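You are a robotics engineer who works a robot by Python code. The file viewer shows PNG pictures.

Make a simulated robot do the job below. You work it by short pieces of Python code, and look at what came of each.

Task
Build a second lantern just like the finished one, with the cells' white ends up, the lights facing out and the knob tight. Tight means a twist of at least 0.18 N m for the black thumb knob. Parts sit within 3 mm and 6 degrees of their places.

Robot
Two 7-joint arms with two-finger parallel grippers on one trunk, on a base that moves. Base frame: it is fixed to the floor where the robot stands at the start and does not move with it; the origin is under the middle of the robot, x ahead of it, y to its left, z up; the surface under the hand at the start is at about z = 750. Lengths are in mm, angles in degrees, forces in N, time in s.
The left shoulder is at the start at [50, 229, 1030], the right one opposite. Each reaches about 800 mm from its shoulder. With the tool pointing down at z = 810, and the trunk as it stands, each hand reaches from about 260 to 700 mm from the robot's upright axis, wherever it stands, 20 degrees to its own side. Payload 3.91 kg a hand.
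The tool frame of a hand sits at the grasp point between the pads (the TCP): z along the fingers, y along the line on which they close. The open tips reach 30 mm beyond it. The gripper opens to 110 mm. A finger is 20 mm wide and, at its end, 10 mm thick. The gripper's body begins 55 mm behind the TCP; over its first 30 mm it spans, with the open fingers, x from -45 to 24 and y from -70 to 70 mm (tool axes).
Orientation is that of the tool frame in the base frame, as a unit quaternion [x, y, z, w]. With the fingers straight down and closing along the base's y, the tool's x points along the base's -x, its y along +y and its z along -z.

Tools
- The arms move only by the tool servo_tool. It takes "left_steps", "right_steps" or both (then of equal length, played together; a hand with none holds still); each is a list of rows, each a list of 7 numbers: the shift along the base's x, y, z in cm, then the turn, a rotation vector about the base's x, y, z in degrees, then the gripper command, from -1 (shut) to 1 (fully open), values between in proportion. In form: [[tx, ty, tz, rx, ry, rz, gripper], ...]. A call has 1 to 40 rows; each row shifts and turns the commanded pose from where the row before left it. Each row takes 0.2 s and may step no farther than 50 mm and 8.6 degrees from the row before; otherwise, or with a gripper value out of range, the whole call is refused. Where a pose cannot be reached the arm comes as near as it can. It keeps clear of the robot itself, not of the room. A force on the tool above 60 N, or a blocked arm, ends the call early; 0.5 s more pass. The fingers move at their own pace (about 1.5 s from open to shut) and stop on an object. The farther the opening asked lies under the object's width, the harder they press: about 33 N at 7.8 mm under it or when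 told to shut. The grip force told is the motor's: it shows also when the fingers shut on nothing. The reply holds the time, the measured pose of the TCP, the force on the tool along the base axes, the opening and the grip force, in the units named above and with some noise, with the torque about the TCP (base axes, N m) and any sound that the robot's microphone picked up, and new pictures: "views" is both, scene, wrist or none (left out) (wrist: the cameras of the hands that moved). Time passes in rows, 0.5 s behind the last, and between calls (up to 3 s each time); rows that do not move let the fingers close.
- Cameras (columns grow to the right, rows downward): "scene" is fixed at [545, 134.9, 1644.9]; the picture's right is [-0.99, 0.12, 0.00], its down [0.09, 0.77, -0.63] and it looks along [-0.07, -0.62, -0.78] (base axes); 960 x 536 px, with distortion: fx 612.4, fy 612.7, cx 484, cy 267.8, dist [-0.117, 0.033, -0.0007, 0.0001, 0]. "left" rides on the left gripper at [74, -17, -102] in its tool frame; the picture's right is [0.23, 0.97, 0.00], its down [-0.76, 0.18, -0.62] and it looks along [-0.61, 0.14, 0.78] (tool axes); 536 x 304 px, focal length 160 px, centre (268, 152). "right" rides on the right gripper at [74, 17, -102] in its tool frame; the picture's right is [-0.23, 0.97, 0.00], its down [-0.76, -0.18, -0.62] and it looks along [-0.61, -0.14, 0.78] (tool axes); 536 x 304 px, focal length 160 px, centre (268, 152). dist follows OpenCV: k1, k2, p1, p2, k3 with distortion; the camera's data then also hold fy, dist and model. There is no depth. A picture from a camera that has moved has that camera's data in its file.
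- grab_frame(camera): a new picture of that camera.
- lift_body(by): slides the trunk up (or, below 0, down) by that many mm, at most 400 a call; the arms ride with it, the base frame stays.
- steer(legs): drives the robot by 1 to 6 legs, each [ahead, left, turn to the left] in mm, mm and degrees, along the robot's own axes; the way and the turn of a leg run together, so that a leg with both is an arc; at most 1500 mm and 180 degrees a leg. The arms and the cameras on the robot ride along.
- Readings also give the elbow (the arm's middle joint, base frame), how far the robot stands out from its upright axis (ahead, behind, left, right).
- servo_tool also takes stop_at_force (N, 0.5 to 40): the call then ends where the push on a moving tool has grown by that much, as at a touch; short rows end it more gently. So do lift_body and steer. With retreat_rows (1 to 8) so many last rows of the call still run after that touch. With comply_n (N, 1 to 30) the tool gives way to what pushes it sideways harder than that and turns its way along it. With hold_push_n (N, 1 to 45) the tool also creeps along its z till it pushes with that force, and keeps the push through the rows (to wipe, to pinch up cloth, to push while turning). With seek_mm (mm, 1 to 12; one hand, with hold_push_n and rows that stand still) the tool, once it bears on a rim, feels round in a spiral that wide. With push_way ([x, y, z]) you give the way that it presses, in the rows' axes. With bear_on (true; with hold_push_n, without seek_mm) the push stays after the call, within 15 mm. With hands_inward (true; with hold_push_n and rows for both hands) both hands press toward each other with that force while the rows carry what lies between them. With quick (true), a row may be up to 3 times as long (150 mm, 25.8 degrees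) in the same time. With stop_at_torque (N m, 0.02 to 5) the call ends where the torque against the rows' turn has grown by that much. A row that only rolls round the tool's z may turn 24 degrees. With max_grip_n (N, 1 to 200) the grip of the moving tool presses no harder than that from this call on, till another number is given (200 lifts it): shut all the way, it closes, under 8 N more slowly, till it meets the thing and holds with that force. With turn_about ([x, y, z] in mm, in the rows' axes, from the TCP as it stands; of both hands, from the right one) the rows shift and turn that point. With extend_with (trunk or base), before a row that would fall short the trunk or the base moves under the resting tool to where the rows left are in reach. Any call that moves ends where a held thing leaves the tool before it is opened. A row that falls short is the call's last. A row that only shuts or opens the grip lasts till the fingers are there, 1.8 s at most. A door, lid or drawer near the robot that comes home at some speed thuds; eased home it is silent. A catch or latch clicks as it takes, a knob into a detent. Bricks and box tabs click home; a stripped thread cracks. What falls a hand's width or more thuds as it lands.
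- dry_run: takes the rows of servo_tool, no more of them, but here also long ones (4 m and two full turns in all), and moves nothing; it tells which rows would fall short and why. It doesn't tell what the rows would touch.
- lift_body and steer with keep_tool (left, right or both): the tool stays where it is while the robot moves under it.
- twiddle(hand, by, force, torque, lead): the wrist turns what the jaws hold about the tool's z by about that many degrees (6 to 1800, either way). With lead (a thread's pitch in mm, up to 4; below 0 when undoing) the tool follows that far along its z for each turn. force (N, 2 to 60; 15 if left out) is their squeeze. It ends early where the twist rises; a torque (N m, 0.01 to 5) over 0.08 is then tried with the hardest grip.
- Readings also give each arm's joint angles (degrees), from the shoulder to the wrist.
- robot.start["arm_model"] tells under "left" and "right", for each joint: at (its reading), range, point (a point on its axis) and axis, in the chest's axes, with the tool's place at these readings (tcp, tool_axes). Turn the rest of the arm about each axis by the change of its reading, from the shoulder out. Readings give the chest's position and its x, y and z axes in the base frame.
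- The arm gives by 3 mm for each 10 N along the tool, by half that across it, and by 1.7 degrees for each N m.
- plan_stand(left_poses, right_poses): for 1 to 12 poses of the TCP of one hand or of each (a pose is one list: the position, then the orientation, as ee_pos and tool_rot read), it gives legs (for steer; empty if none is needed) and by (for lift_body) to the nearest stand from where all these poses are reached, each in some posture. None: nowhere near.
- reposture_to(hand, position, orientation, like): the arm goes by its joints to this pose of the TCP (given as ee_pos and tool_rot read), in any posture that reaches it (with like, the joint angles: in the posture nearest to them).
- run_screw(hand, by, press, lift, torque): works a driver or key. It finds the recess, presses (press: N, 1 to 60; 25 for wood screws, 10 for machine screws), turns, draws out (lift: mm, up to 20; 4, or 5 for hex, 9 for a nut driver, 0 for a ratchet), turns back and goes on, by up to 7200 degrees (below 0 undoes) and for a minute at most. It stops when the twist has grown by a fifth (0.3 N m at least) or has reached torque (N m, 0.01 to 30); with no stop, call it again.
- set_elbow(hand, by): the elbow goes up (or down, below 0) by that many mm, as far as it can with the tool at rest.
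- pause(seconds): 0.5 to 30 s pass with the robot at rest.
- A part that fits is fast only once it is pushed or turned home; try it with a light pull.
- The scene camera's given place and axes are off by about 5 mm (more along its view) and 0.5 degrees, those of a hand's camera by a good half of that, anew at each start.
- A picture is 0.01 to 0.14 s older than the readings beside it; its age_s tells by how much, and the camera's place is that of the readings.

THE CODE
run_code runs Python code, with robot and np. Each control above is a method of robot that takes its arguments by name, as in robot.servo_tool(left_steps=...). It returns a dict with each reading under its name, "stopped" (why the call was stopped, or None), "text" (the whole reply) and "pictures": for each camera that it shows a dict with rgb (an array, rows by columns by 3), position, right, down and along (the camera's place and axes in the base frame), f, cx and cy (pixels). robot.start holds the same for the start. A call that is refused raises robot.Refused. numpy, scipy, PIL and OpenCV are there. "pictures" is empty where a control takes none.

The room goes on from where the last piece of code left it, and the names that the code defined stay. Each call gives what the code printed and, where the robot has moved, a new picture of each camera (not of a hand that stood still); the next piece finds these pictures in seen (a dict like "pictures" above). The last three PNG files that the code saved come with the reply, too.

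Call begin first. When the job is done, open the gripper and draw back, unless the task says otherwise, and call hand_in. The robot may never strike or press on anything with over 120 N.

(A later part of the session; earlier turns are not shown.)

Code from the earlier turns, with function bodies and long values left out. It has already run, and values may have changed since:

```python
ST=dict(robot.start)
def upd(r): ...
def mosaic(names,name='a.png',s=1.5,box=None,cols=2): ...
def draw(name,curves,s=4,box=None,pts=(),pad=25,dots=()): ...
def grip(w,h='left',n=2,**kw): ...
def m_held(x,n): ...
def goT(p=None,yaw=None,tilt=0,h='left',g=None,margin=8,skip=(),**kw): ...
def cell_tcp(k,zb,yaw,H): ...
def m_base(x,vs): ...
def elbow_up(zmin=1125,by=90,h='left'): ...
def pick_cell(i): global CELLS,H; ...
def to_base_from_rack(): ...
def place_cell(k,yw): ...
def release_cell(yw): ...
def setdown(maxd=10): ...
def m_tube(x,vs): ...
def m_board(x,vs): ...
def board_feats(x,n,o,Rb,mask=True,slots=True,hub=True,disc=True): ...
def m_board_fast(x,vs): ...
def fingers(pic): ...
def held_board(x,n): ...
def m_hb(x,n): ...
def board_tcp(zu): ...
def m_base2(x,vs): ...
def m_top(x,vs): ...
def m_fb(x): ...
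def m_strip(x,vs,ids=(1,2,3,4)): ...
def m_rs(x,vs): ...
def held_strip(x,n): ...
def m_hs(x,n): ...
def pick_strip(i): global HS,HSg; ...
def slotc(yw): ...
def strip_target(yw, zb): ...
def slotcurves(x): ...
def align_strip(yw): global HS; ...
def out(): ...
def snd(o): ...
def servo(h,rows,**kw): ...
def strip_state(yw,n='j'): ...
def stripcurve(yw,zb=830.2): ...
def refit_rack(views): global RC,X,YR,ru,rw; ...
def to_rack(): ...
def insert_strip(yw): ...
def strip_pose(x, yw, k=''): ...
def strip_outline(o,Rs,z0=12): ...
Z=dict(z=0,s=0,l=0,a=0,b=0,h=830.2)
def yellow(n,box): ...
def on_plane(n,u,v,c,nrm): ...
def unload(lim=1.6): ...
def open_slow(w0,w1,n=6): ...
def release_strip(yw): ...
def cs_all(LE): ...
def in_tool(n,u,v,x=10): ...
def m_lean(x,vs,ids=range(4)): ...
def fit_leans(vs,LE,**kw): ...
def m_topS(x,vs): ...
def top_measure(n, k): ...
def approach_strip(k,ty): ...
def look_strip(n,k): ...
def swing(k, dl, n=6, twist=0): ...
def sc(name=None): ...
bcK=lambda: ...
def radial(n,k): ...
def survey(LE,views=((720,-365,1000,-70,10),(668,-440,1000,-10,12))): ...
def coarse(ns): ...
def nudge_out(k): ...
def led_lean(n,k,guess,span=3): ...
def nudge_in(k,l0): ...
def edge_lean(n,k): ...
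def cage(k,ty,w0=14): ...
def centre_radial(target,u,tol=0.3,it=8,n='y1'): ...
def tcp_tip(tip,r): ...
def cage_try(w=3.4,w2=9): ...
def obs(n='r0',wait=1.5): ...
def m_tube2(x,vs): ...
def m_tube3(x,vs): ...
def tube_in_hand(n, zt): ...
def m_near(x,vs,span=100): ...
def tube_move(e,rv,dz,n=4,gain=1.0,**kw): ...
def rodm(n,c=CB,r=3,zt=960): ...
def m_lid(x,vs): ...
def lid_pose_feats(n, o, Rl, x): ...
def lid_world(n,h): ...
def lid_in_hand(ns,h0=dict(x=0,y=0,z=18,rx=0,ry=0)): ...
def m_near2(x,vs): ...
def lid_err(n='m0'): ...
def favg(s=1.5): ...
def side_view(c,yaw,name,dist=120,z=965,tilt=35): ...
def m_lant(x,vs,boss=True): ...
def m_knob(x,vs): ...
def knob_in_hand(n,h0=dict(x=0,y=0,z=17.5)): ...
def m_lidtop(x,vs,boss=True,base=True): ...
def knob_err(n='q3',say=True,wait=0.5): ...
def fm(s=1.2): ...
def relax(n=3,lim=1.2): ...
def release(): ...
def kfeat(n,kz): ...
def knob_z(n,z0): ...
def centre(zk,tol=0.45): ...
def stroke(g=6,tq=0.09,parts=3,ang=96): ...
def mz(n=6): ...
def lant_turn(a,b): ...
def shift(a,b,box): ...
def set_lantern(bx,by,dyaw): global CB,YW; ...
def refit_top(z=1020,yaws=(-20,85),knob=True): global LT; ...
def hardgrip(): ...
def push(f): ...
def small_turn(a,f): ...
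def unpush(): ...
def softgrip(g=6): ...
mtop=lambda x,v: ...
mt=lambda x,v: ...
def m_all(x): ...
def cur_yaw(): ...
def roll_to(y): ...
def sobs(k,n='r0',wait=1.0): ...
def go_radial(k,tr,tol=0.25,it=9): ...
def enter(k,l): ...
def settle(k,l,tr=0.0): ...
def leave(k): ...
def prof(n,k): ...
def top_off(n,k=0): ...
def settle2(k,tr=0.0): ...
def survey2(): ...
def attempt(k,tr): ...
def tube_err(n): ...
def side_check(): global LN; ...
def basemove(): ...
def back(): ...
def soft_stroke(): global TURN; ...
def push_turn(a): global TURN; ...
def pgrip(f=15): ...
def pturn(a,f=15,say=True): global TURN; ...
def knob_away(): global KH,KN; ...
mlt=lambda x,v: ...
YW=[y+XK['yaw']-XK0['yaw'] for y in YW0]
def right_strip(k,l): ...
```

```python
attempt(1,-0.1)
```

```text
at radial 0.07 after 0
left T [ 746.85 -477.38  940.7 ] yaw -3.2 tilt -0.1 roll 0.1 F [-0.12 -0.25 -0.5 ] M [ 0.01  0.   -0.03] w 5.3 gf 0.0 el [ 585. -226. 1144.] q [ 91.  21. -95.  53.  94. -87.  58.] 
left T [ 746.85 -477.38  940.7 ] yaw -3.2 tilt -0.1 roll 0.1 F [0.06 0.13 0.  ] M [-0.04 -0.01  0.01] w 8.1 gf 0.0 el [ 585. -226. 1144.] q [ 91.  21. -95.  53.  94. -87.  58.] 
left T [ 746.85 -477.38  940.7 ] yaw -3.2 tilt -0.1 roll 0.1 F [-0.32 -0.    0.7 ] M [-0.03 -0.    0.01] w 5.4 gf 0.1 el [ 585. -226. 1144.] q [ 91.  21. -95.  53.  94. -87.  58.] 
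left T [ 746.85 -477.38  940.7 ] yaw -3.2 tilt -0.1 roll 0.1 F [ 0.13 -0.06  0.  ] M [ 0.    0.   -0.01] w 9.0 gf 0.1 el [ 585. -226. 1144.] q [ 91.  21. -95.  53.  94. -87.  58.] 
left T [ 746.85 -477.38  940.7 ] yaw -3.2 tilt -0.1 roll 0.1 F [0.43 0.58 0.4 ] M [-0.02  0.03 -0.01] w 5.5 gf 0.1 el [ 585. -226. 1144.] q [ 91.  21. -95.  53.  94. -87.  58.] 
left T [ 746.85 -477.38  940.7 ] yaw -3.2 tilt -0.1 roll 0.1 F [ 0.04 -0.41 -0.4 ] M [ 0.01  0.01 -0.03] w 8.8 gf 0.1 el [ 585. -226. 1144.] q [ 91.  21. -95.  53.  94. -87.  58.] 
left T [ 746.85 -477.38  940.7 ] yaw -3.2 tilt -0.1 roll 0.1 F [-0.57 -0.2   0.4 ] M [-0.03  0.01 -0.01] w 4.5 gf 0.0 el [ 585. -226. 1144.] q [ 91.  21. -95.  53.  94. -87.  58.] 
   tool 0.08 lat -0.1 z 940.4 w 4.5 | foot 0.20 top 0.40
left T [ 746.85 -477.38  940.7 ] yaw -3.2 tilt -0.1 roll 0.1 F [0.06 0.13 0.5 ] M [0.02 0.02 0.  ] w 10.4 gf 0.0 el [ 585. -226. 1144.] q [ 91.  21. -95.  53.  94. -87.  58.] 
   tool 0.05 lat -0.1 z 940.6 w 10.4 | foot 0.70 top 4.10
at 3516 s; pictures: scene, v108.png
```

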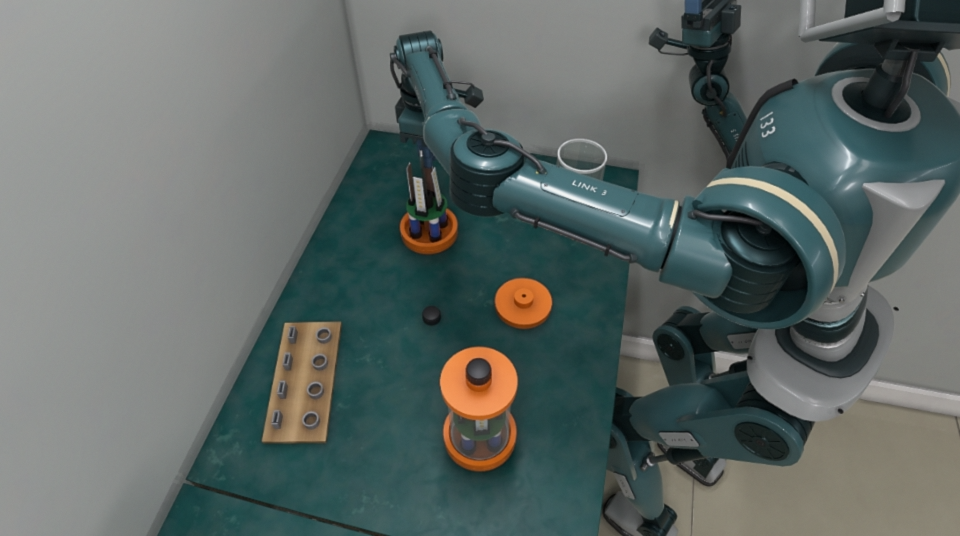

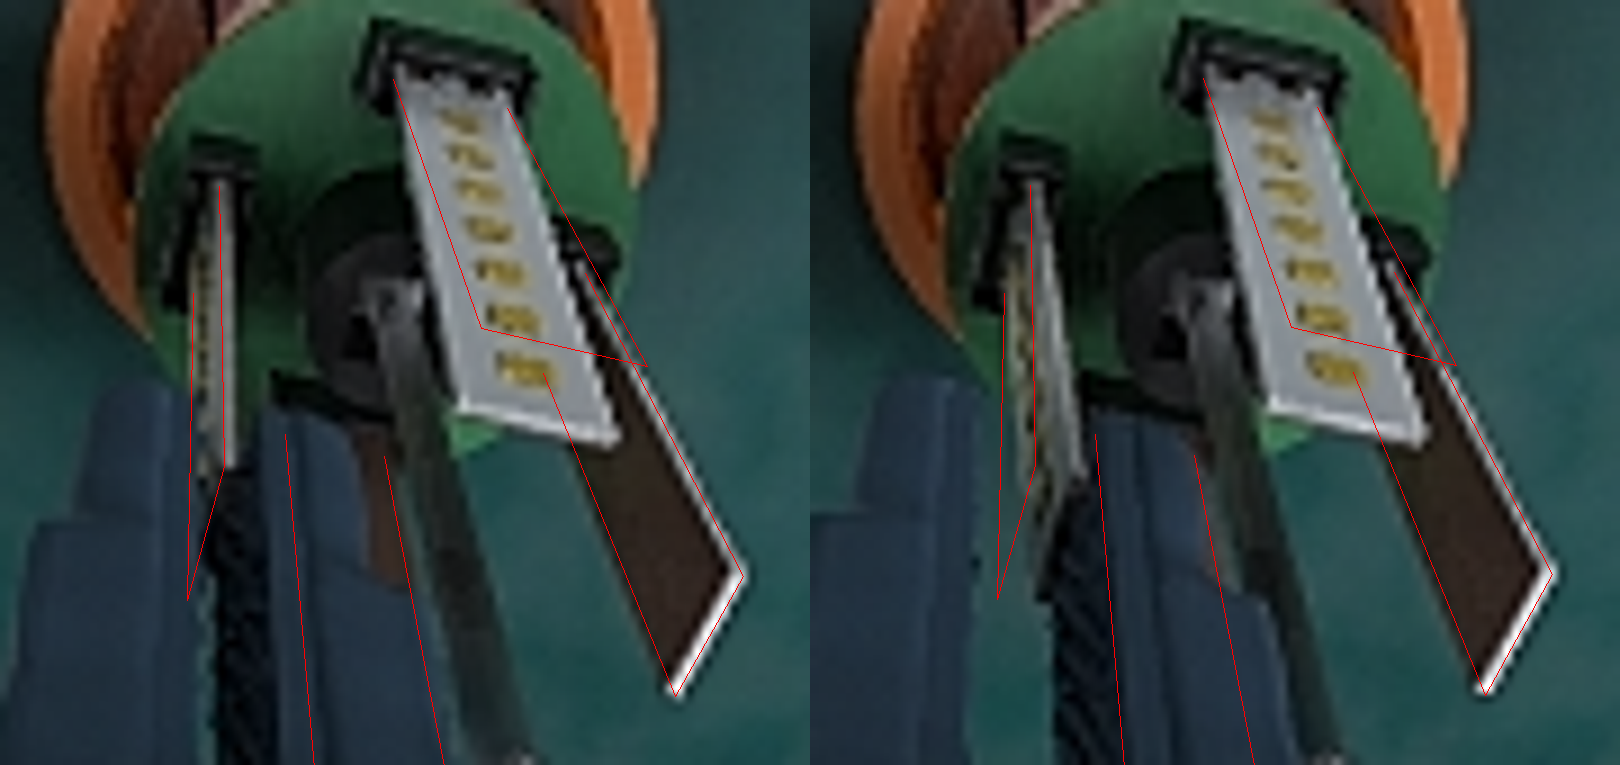

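```python
attempt(1,-0.45)
```

```text
at radial -0.69 after 3
left T [ 746.87 -478.33  939.7 ] yaw -3.2 tilt -0.1 roll 0.1 F [-0.53 -0.29  0.3 ] M [ 0.02  0.02 -0.02] w 4.4 gf 0.1 el [ 582. -227. 1147.] q [ 91.  21. -95.  53.  94. -87.  58.] 
   tool -0.63 lat -0.1 z 940.4 w 4.4 | foot -0.20 top -1.40
left T [ 746.87 -478.33  939.7 ] yaw -3.2 tilt -0.1 roll 0.1 F [-0.17  0.79  0.  ] M [-0.   -0.02 -0.02] w 8.8 gf 0.1 el [ 582. -227. 1147.] q [ 91.  21. -95.  53.  94. -87.  58.] 
   tool -0.65 lat -0.0 z 940.4 w 8.8 | foot -0.70 top -3.50
at 3531 s; pictures: scene, v109.png
```

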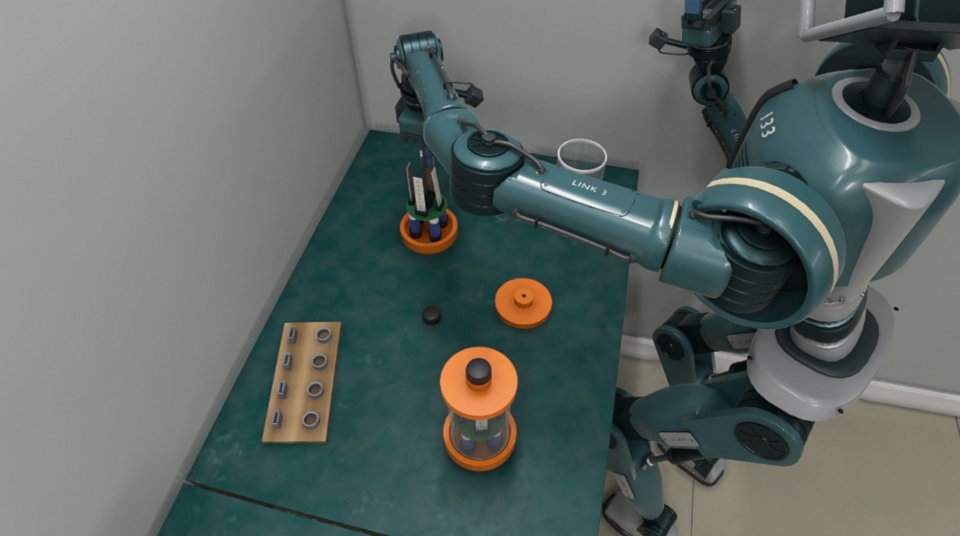

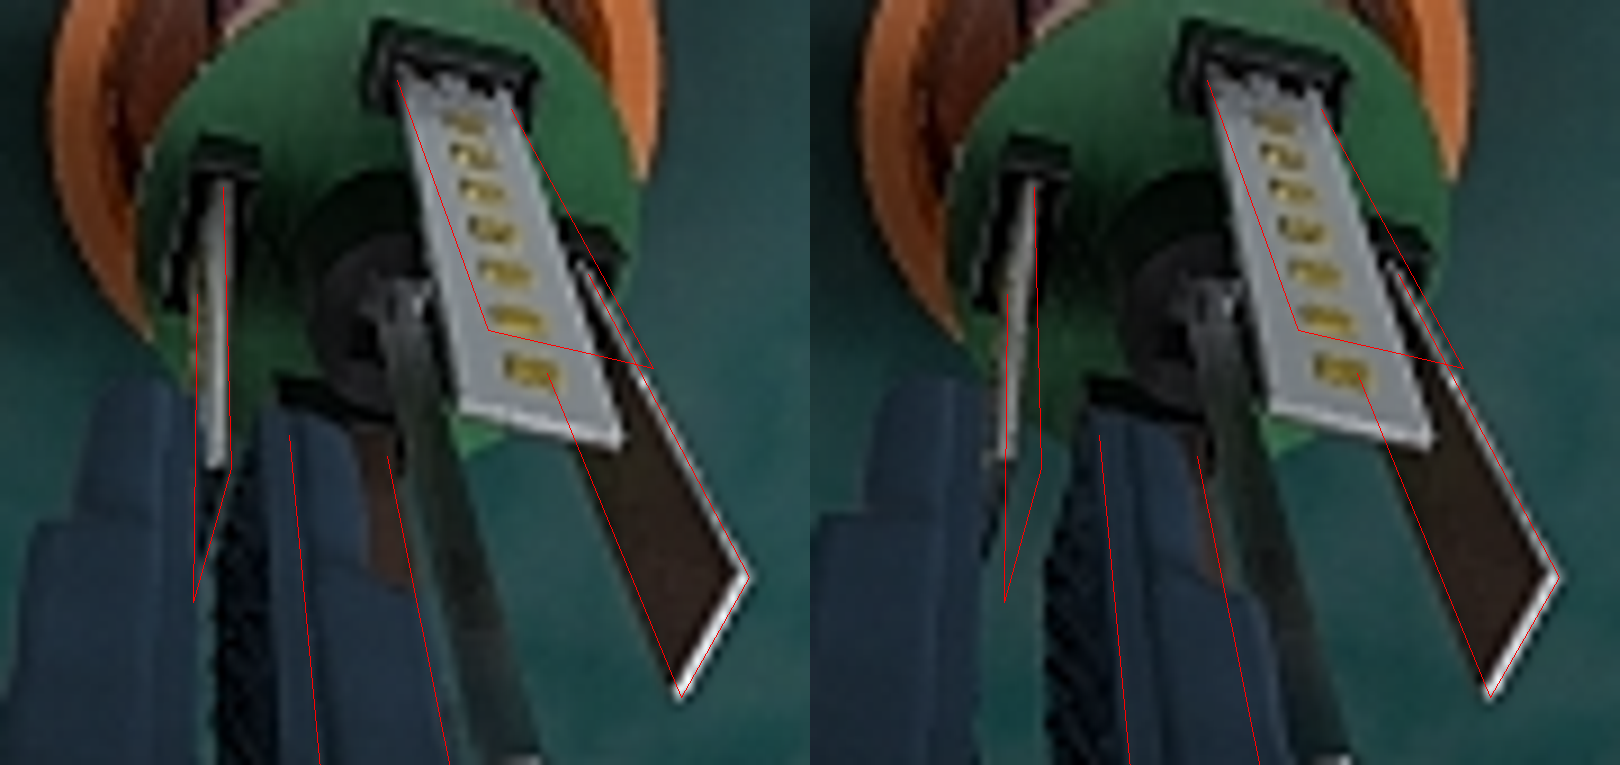

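```python
attempt(1,-0.15)
```

```text
at radial 0.06 after 1
left T [ 745.78 -477.34  938.9 ] yaw -3.2 tilt -0.1 roll 0.1 F [-0.81 -0.71  0.  ] M [ 0.   -0.01 -0.07] w 4.5 gf 0.0 el [ 583. -222. 1145.] q [ 91.  22. -95.  53.  94. -87.  58.] 
   tool 0.08 lat 0.1 z 939.0 w 4.5 | foot 0.20 top -1.00
left T [ 745.78 -477.34  938.9 ] yaw -3.2 tilt -0.1 roll 0.1 F [-0.42  0.59 -0.1 ] M [ 0.02 -0.03 -0.03] w 9.2 gf 0.0 el [ 583. -222. 1145.] q [ 91.  22. -95.  53.  94. -87.  58.] 
   tool 0.05 lat 0.1 z 939.1 w 9.2 | foot -0.20 top -3.00
at 3544 s; pictures: scene, v110.png
```

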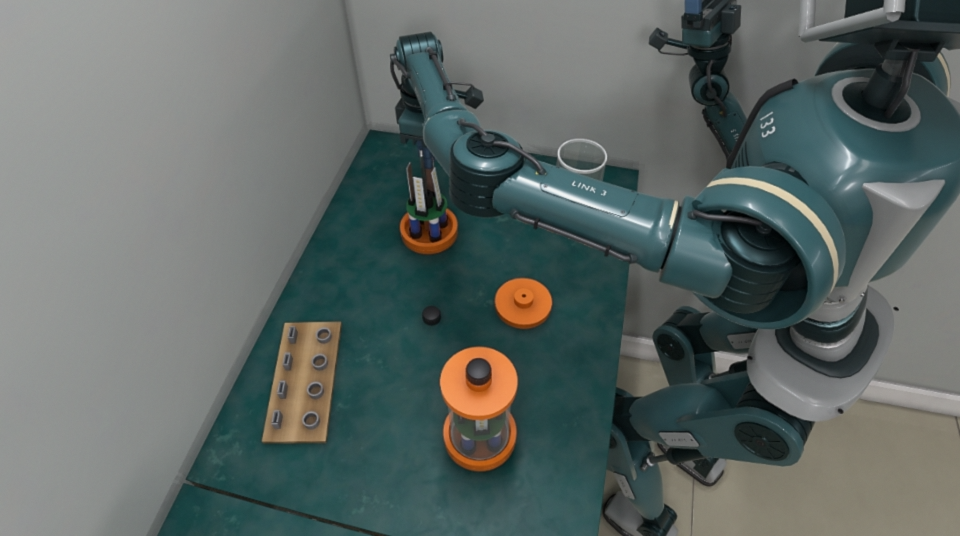

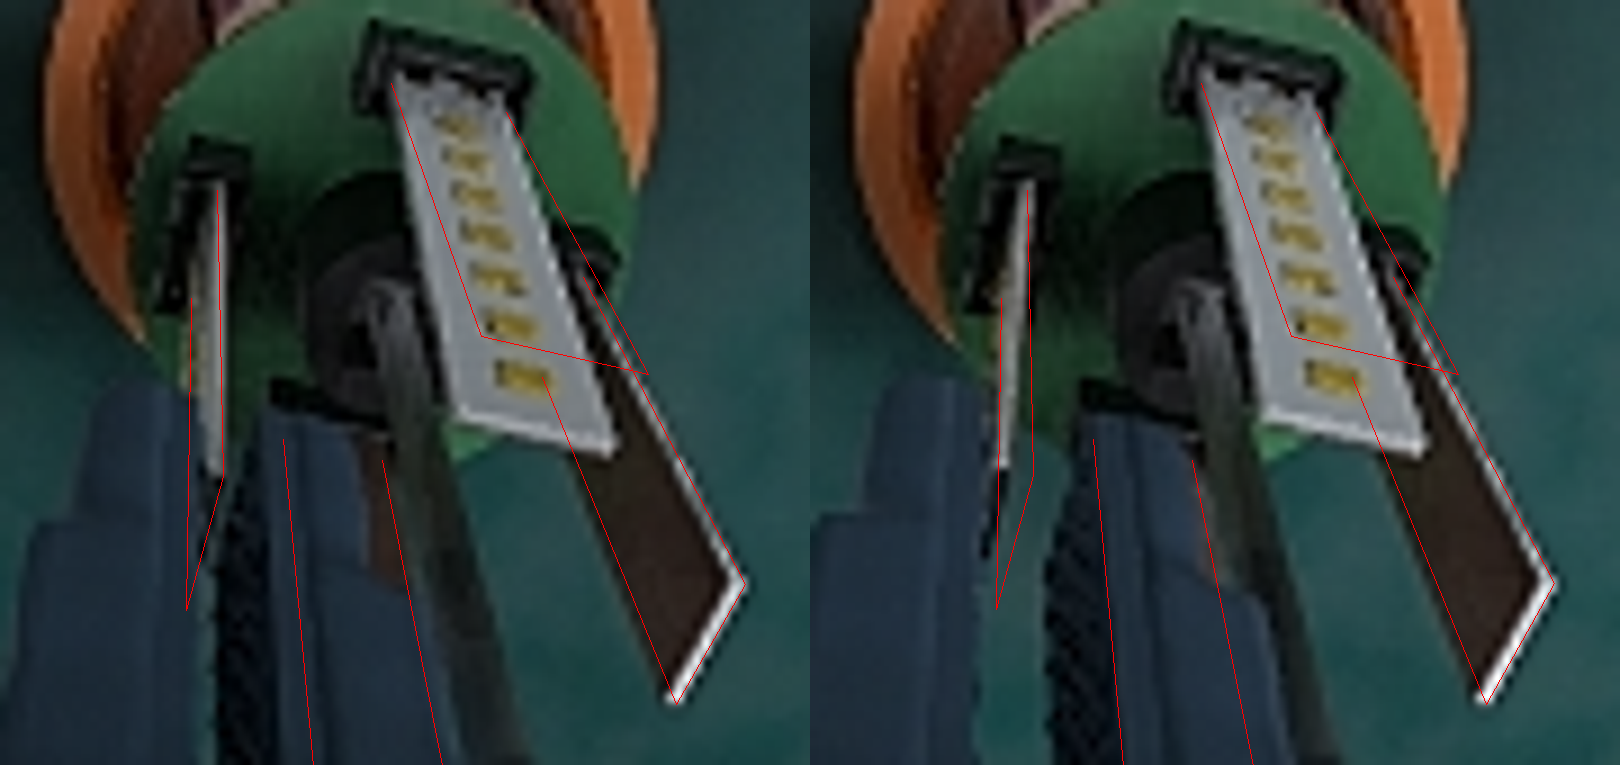

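```python
attempt(1,0.6)
```

```text
at radial 0.67 after 1
left T [ 748.81 -477.23  939.3 ] yaw -3.2 tilt -0.1 roll -0.0 F [-0.72 -0.36  0.2 ] M [ 0.02 -0.02  0.03] w 5.2 gf 0.0 el [ 583. -222. 1145.] q [ 91.  21. -95.  53.  94. -87.  58.] 
left T [ 748.81 -477.23  939.3 ] yaw -3.2 tilt -0.1 roll -0.0 F [-0.88 -0.2   0.8 ] M [ 0.01 -0.01  0.03] w 8.8 gf 0.0 el [ 583. -222. 1145.] q [ 91.  21. -95.  53.  94. -87.  58.] 
left T [ 748.81 -477.23  939.3 ] yaw -3.2 tilt -0.1 roll -0.0 F [0.09 0.03 1.1 ] M [ 0.02 -0.   -0.01] w 5.0 gf 0.1 el [ 583. -222. 1145.] q [ 91.  21. -95.  53.  94. -87.  58.] 
   tool 0.60 lat -0.7 z 939.9 w 5.0 | foot 0.40 top 0.10
left T [ 748.81 -477.23  939.3 ] yaw -3.2 tilt -0.1 roll -0.0 F [-0.02 -0.54  0.  ] M [0.03 0.02 0.  ] w 10.0 gf 0.1 el [ 583. -222. 1145.] q [ 91.  21. -95.  53.  94. -87.  58.] 
   tool 0.58 lat -0.7 z 940.0 w 10.0 | foot 0.40 top -0.00
at 3563 s; pictures: scene, v111.png
```

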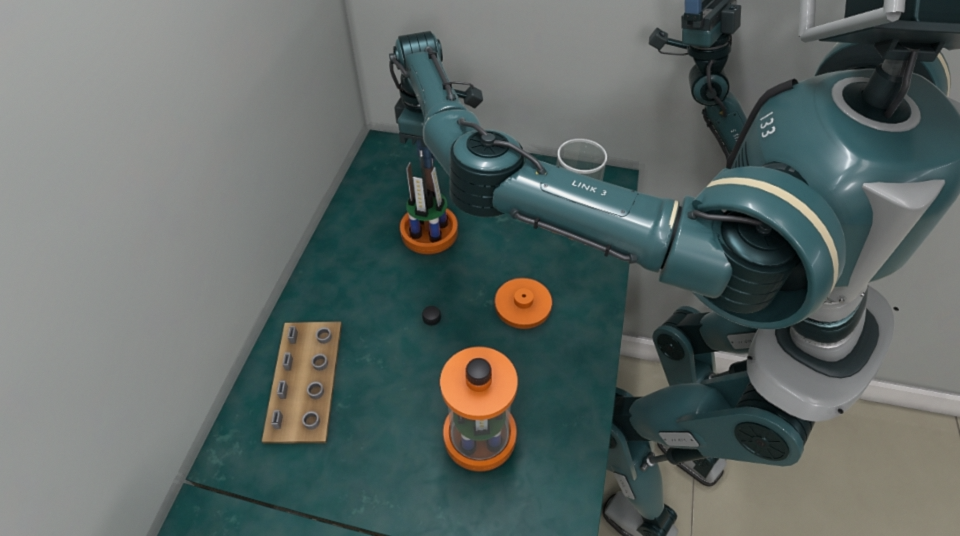

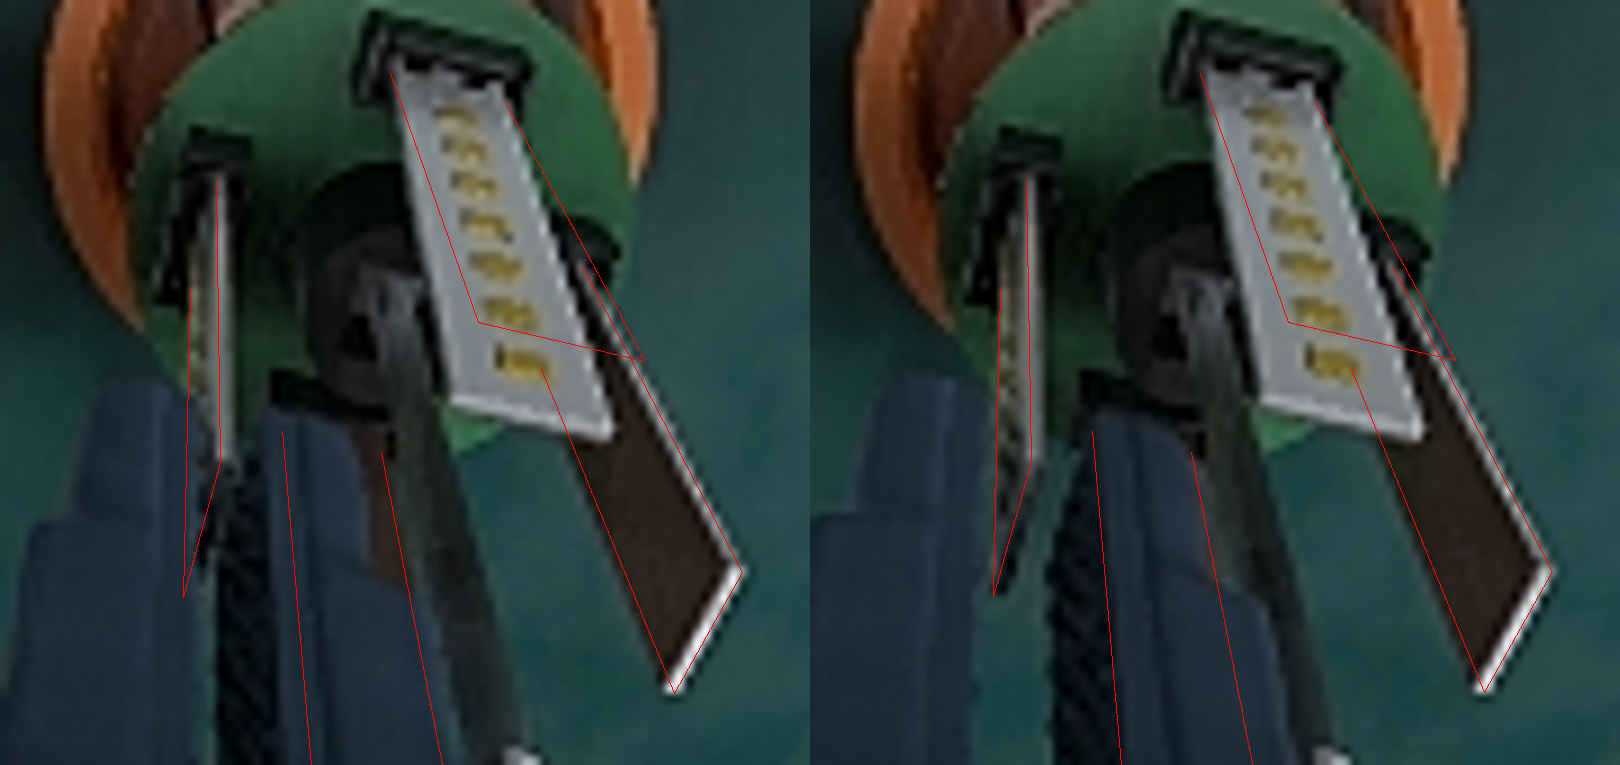

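```python
leave(1)
right_strip(0,5.3)
```

```text
left T [ 748.81 -477.23  939.4 ] yaw -3.2 tilt -0.1 roll -0.0 F [-0.42  0.28 -0.2 ] M [-0.01 -0.03  0.02] w 13.9 gf 0.1 el [ 583. -222. 1145.] q [ 91.  21. -95.  53.  94. -87.  58.] 
   tool 0.57 lat -0.7 z 939.9 w 13.9 | foot 0.40 top -0.10
left T [ 746.75 -476.78 1011.3 ] yaw -3.2 tilt -0.1 roll -0.0 F [-0.13  0.38  0.8 ] M [-0.02  0.02  0.  ] w 13.9 gf 0.1 el [ 582. -227. 1176.] q [ 98.  21. -94.  52.  97. -94.  58.] 
left T [ 723.04 -450.23 1013.9 ] yaw -93.1 tilt -0.0 roll 0.2 F [ 0.13 -0.38  0.7 ] M [-0.02  0.03  0.01] w 13.9 gf 0.0 el [ 590. -184. 1179.] q [ 98.  29. -91.  67.  95. -95. -26.] 
  vs [2.24 1.11 0.  ] [ 0.21 -0.37  0.31] dp [ 0.69 -0.98  0.21]
  vs [-0.02  0.84  0.  ] [ 0.05  0.05 -0.1 ] dp [-0.4  -0.65 -0.  ]
  vs [-0.21 -0.22  0.  ] [ 0.09  0.01 -0.11] dp [ 0.14 -0.7   0.47]
left T [ 720.92 -450.23  941.1 ] yaw -93.5 tilt -0.1 roll 0.1 F [ 0.54 -0.02  0.5 ] M [-0.02  0.   -0.01] w 4.6 gf 0.0 el [ 591. -181. 1144.] q [ 91.  30. -94.  69.  92. -87. -25.] 
   at radial -4.41 after 1
   at radial 0.17 after 2
   tool 0.22 lat -1.1 z 939.2 w 4.6 | foot 0.30 top 1.40
left T [ 722.02 -447.62  938.7 ] yaw -93.5 tilt -0.1 roll 0.1 F [-0.83  0.24  0.4 ] M [ 0.   -0.03 -0.01] w 10.6 gf 0.1 el [ 592. -181. 1143.] q [ 91.  30. -94.  68.  92. -87. -25.] 
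   tool 0.18 lat -1.1 z 939.3 w 10.6 | foot -0.50 top -3.90
at 3606 s; pictures: scene, left, v112.png
```

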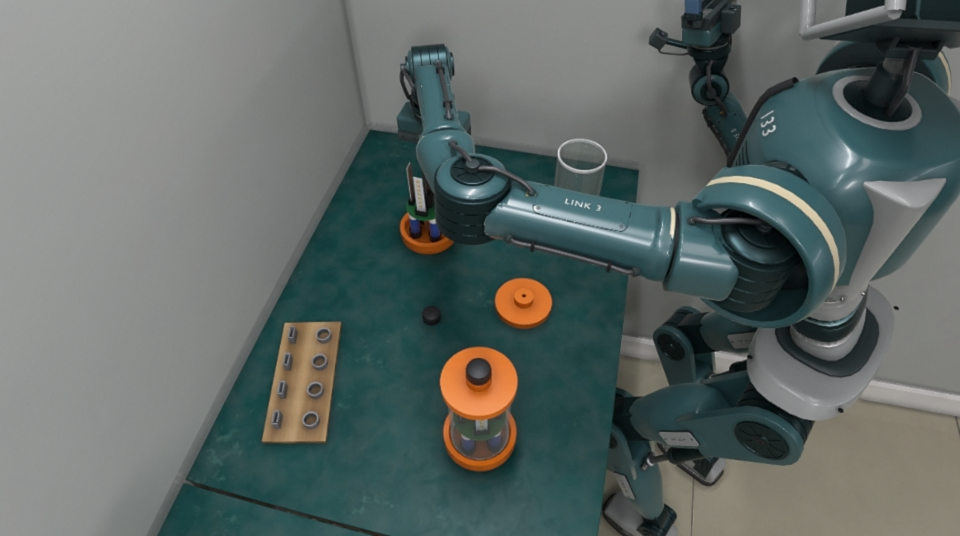

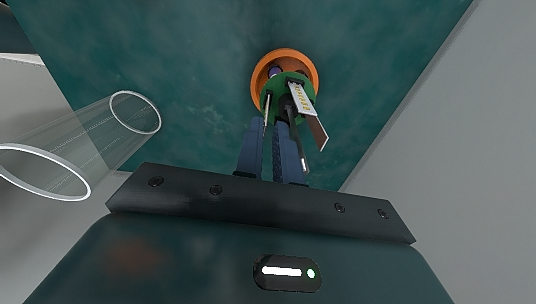

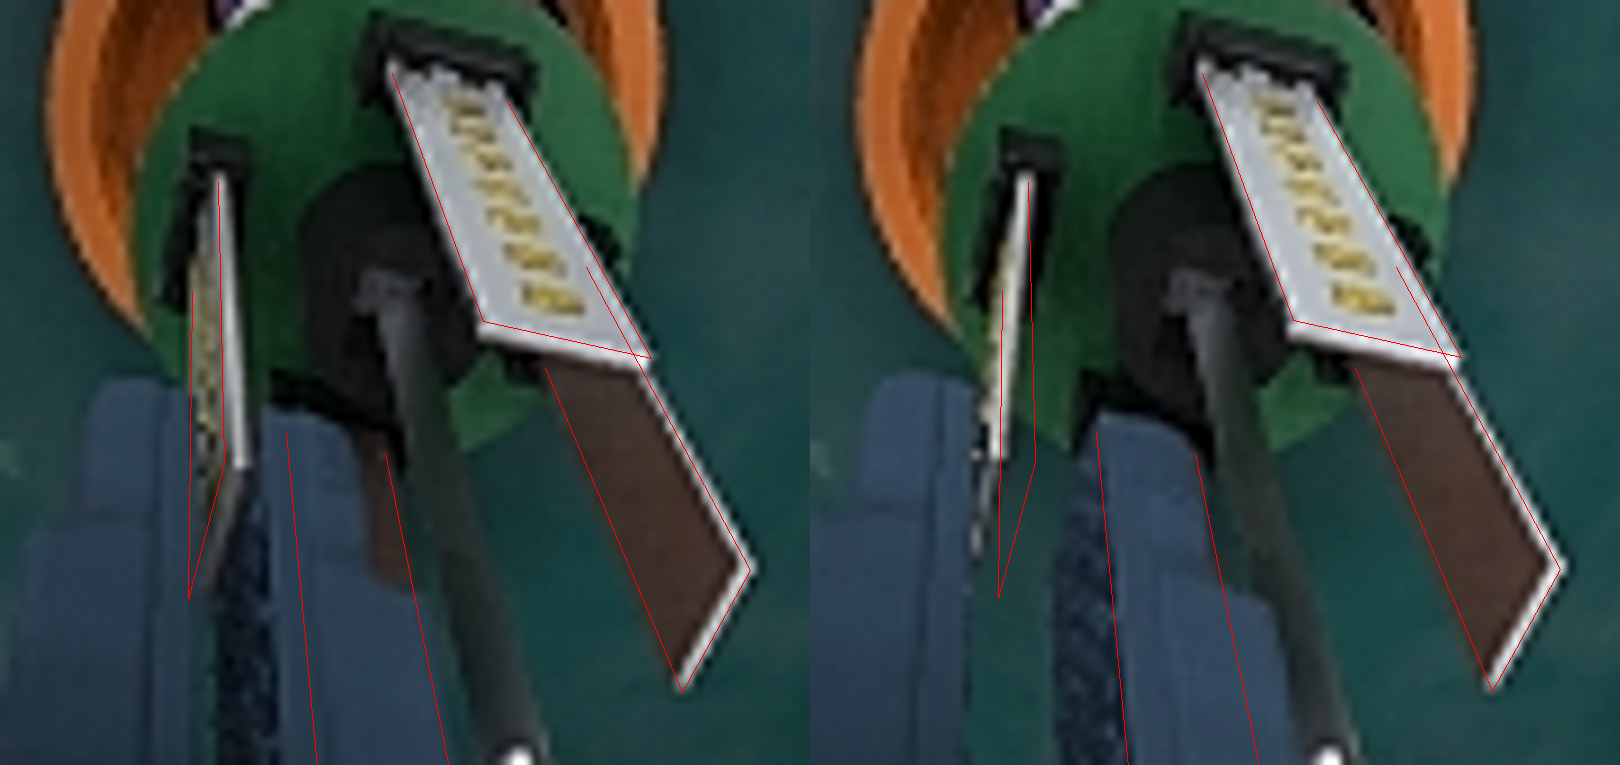

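```python
attempt(0,0.55)
```

```text
at radial 0.66 after 1
left T [ 722.02 -447.62  940.6 ] yaw -93.5 tilt -0.1 roll 0.1 F [0.25 0.19 0.3 ] M [0.02 0.02 0.05] w 5.9 gf 0.2 el [ 590. -179. 1144.] q [ 91.  30. -94.  69.  92. -87. -25.] 
left T [ 722.02 -447.62  940.6 ] yaw -93.5 tilt -0.1 roll 0.1 F [-0.47 -0.17 -0.2 ] M [ 0.02 -0.   -0.02] w 9.1 gf 0.0 el [ 590. -179. 1144.] q [ 91.  30. -94.  69.  92. -87. -25.] 
left T [ 722.02 -447.62  940.6 ] yaw -93.5 tilt -0.1 roll 0.1 F [ 0.17 -0.47  0.5 ] M [0.01 0.   0.02] w 4.3 gf 0.1 el [ 590. -179. 1144.] q [ 91.  30. -94.  69.  92. -87. -25.] 
   tool 0.72 lat 1.4 z 940.3 w 4.3 | foot 0.30 top 1.70
left T [ 722.02 -447.62  940.6 ] yaw -93.5 tilt -0.1 roll 0.1 F [ 0.23 -0.34 -0.8 ] M [0.02 0.01 0.  ] w 10.3 gf 0.1 el [ 590. -179. 1144.] q [ 91.  30. -94.  69.  92. -87. -25.] 
   tool 0.69 lat 1.4 z 940.6 w 10.3 | foot 0.50 top 4.40
at 3624 s; pictures: scene, v113.png
```

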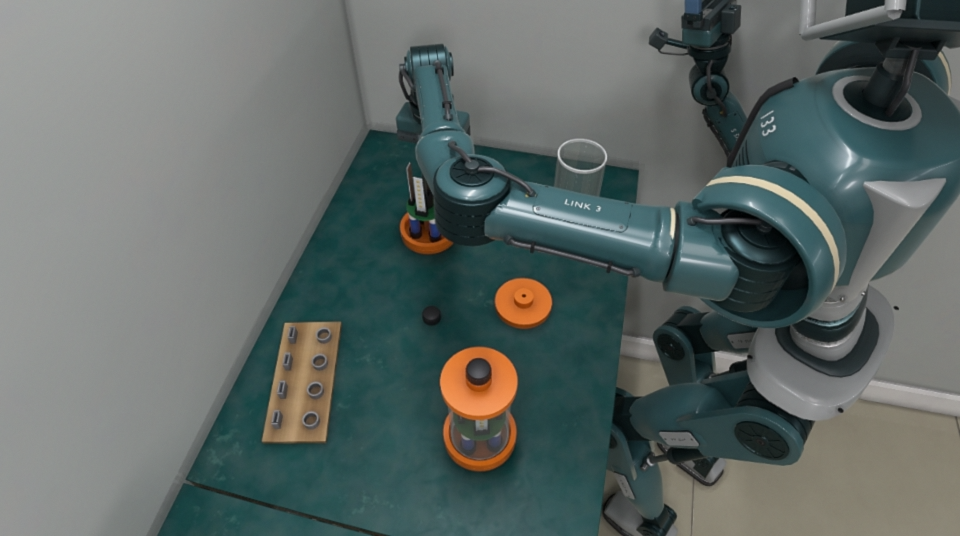

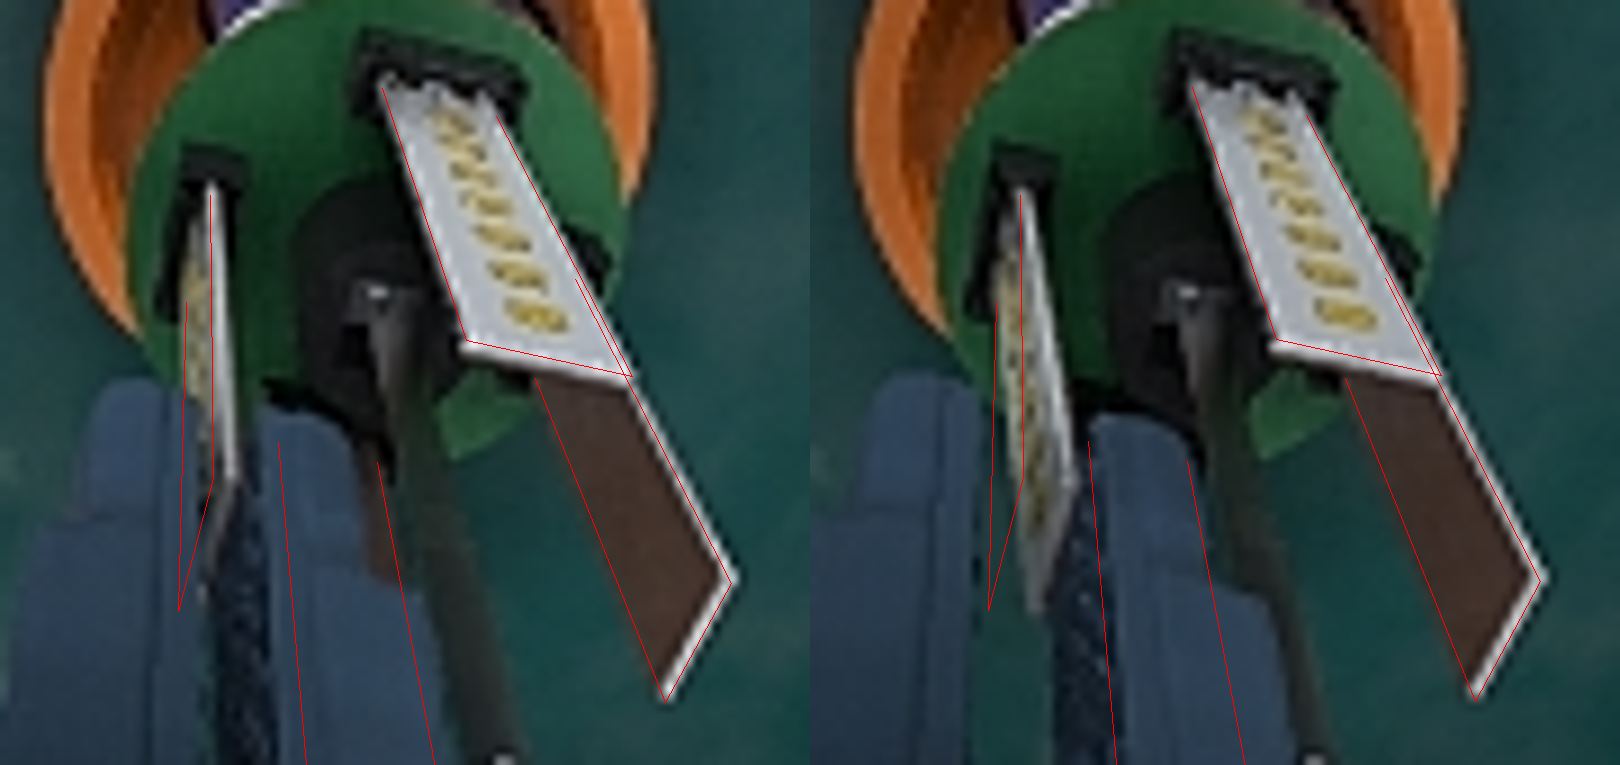

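```python
attempt(0,-0.35)
```

```text
at radial -0.50 after 5
left T [ 721.31 -448.61  939.9 ] yaw -93.5 tilt -0.1 roll 0.1 F [ 0.95 -0.3  -0.2 ] M [ 0.02 -0.02  0.05] w 5.4 gf 0.1 el [ 592. -179. 1144.] q [ 91.  30. -93.  69.  92. -87. -25.] 
left T [ 721.31 -448.61  939.9 ] yaw -93.5 tilt -0.1 roll 0.1 F [-0.29  0.22 -0.3 ] M [-0.01  0.01  0.03] w 8.0 gf 0.0 el [ 592. -179. 1144.] q [ 91.  30. -93.  69.  92. -87. -25.] 
left T [ 721.31 -448.61  939.9 ] yaw -93.5 tilt -0.1 roll 0.1 F [ 0.48 -0.47 -0.7 ] M [-0.03  0.01  0.01] w 4.3 gf 0.0 el [ 592. -179. 1144.] q [ 91.  30. -93.  69.  92. -87. -25.] 
   tool -0.48 lat -0.3 z 939.8 w 4.3 | foot -0.30 top -0.30
left T [ 721.31 -448.61  939.9 ] yaw -93.5 tilt -0.1 roll 0.1 F [-0.45  0.37 -0.8 ] M [0.01 0.   0.01] w 10.1 gf 0.1 el [ 592. -179. 1144.] q [ 91.  30. -93.  69.  92. -87. -25.] 
   tool -0.50 lat -0.4 z 939.8 w 10.1 | foot 0.30 top 3.20
at 3649 s; pictures: scene, v114.png
```

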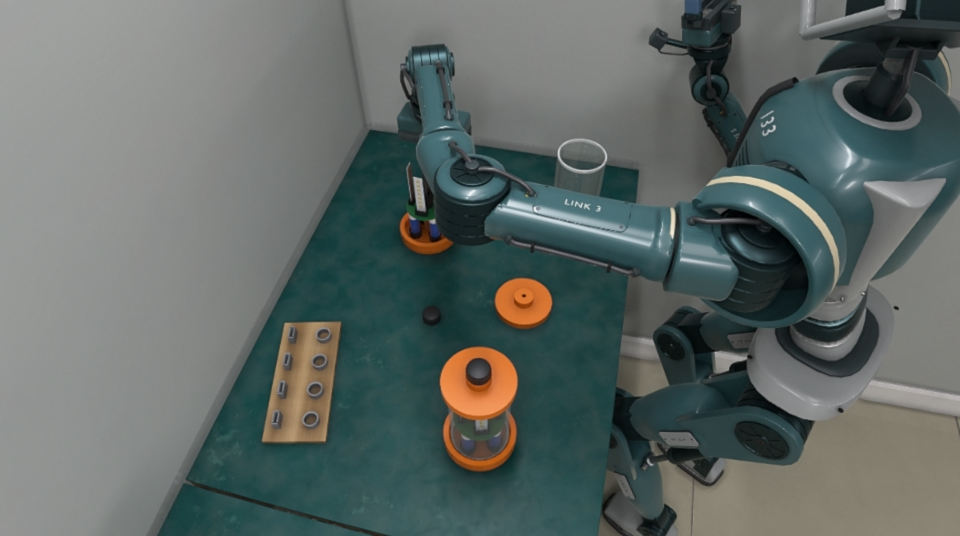

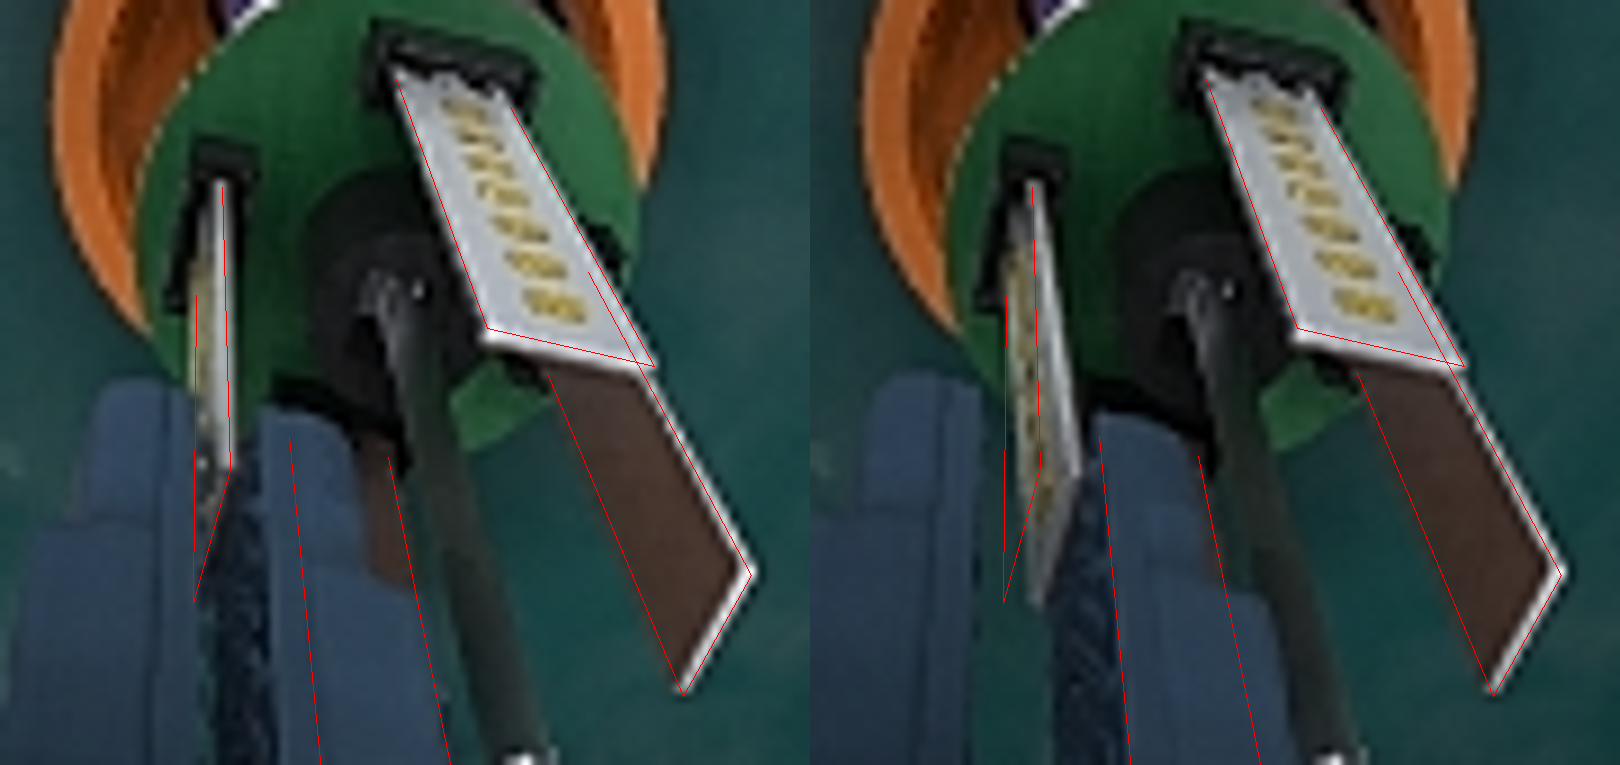

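```python
def attempt2(k,tr=None,wait=6):
    if tr is not None: go_radial(k,tr)
    for i in range(4):
        upd(servo_quiet(4.7,14)) if False else grip(4.7,n=14,max_grip_n=4)
        if 3.85<ST['left_grip_width']<5.1: break
        upd(robot.pause(seconds=1.5)); grip(8.5,n=6)
    a=sobs(k,'r2',wait=wait); b=sobs(k,'r1',wait=0.5); grip(10,n=6); c=sobs(k,wait=2.5)
    mosaic([draw(n,[strip_outline(*strip_pose(Z,YW[j])) for j in range(4)],9,(245,75,335,160)) for n in ('r1','r0')],out(),cols=2)
    return c
c=attempt2(0)
if abs(c[3])>1.2: c=attempt2(0,-0.1 if c[3]<0 else -0.4)
```

```text
left T [ 721.31 -448.61  939.9 ] yaw -93.5 tilt -0.1 roll 0.1 F [-0.12 -0.25 -1.  ] M [-0.01  0.03 -0.01] w 4.2 gf 0.1 el [ 592. -179. 1144.] q [ 91.  30. -93.  69.  92. -87. -25.] 
   tool -0.50 lat -0.4 z 939.8 w 4.2 | foot -0.30 top -0.10
   tool -0.48 lat -0.3 z 939.8 w 4.2 | foot -0.20 top 0.70
left T [ 721.31 -448.61  939.9 ] yaw -93.5 tilt -0.1 roll 0.1 F [0.41 0.04 0.2 ] M [-0.01  0.01  0.  ] w 10.4 gf 0.1 el [ 592. -179. 1144.] q [ 91.  30. -93.  69.  92. -87. -25.] 
   tool -0.50 lat -0.3 z 939.9 w 10.4 | foot 0.40 top 3.40
   at radial -0.51 after 0
left T [ 721.31 -448.61  939.9 ] yaw -93.5 tilt -0.1 roll 0.1 F [0.53 0.29 0.7 ] M [ 0.03 -0.01  0.  ] w 5.4 gf 0.1 el [ 592. -179. 1144.] q [ 91.  30. -93.  69.  92. -87. -25.] 
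left T [ 721.31 -448.61  939.9 ] yaw -93.5 tilt -0.1 roll 0.1 F [ 0.31  0.64 -0.1 ] M [ 0.02 -0.03 -0.01] w 9.0 gf 0.0 el [ 592. -179. 1144.] q [ 91.  30. -93.  69.  92. -87. -25.] 
left T [ 721.31 -448.61  939.9 ] yaw -93.5 tilt -0.1 roll 0.1 F [-0.    0.32 -0.1 ] M [ 0.02  0.03 -0.01] w 4.5 gf 0.1 el [ 592. -179. 1144.] q [ 91.  30. -93.  69.  92. -87. -25.] 
   tool -0.50 lat -0.3 z 939.9 w 4.5 | foot -0.50 top -1.70
   tool -0.50 lat -0.3 z 939.9 w 4.5 | foot -0.50 top -1.70
left T [ 721.31 -448.61  939.9 ] yaw -93.5 tilt -0.1 roll 0.1 F [0.25 0.19 0.3 ] M [-0.01  0.02  0.02] w 9.4 gf 0.1 el [ 592. -179. 1144.] q [ 91.  30. -93.  69.  92. -87. -25.] 
   tool -0.50 lat -0.3 z 939.8 w 9.4 | foot -0.70 top -3.70
at 3684 s; pictures: scene, v115.png, v116.png
```

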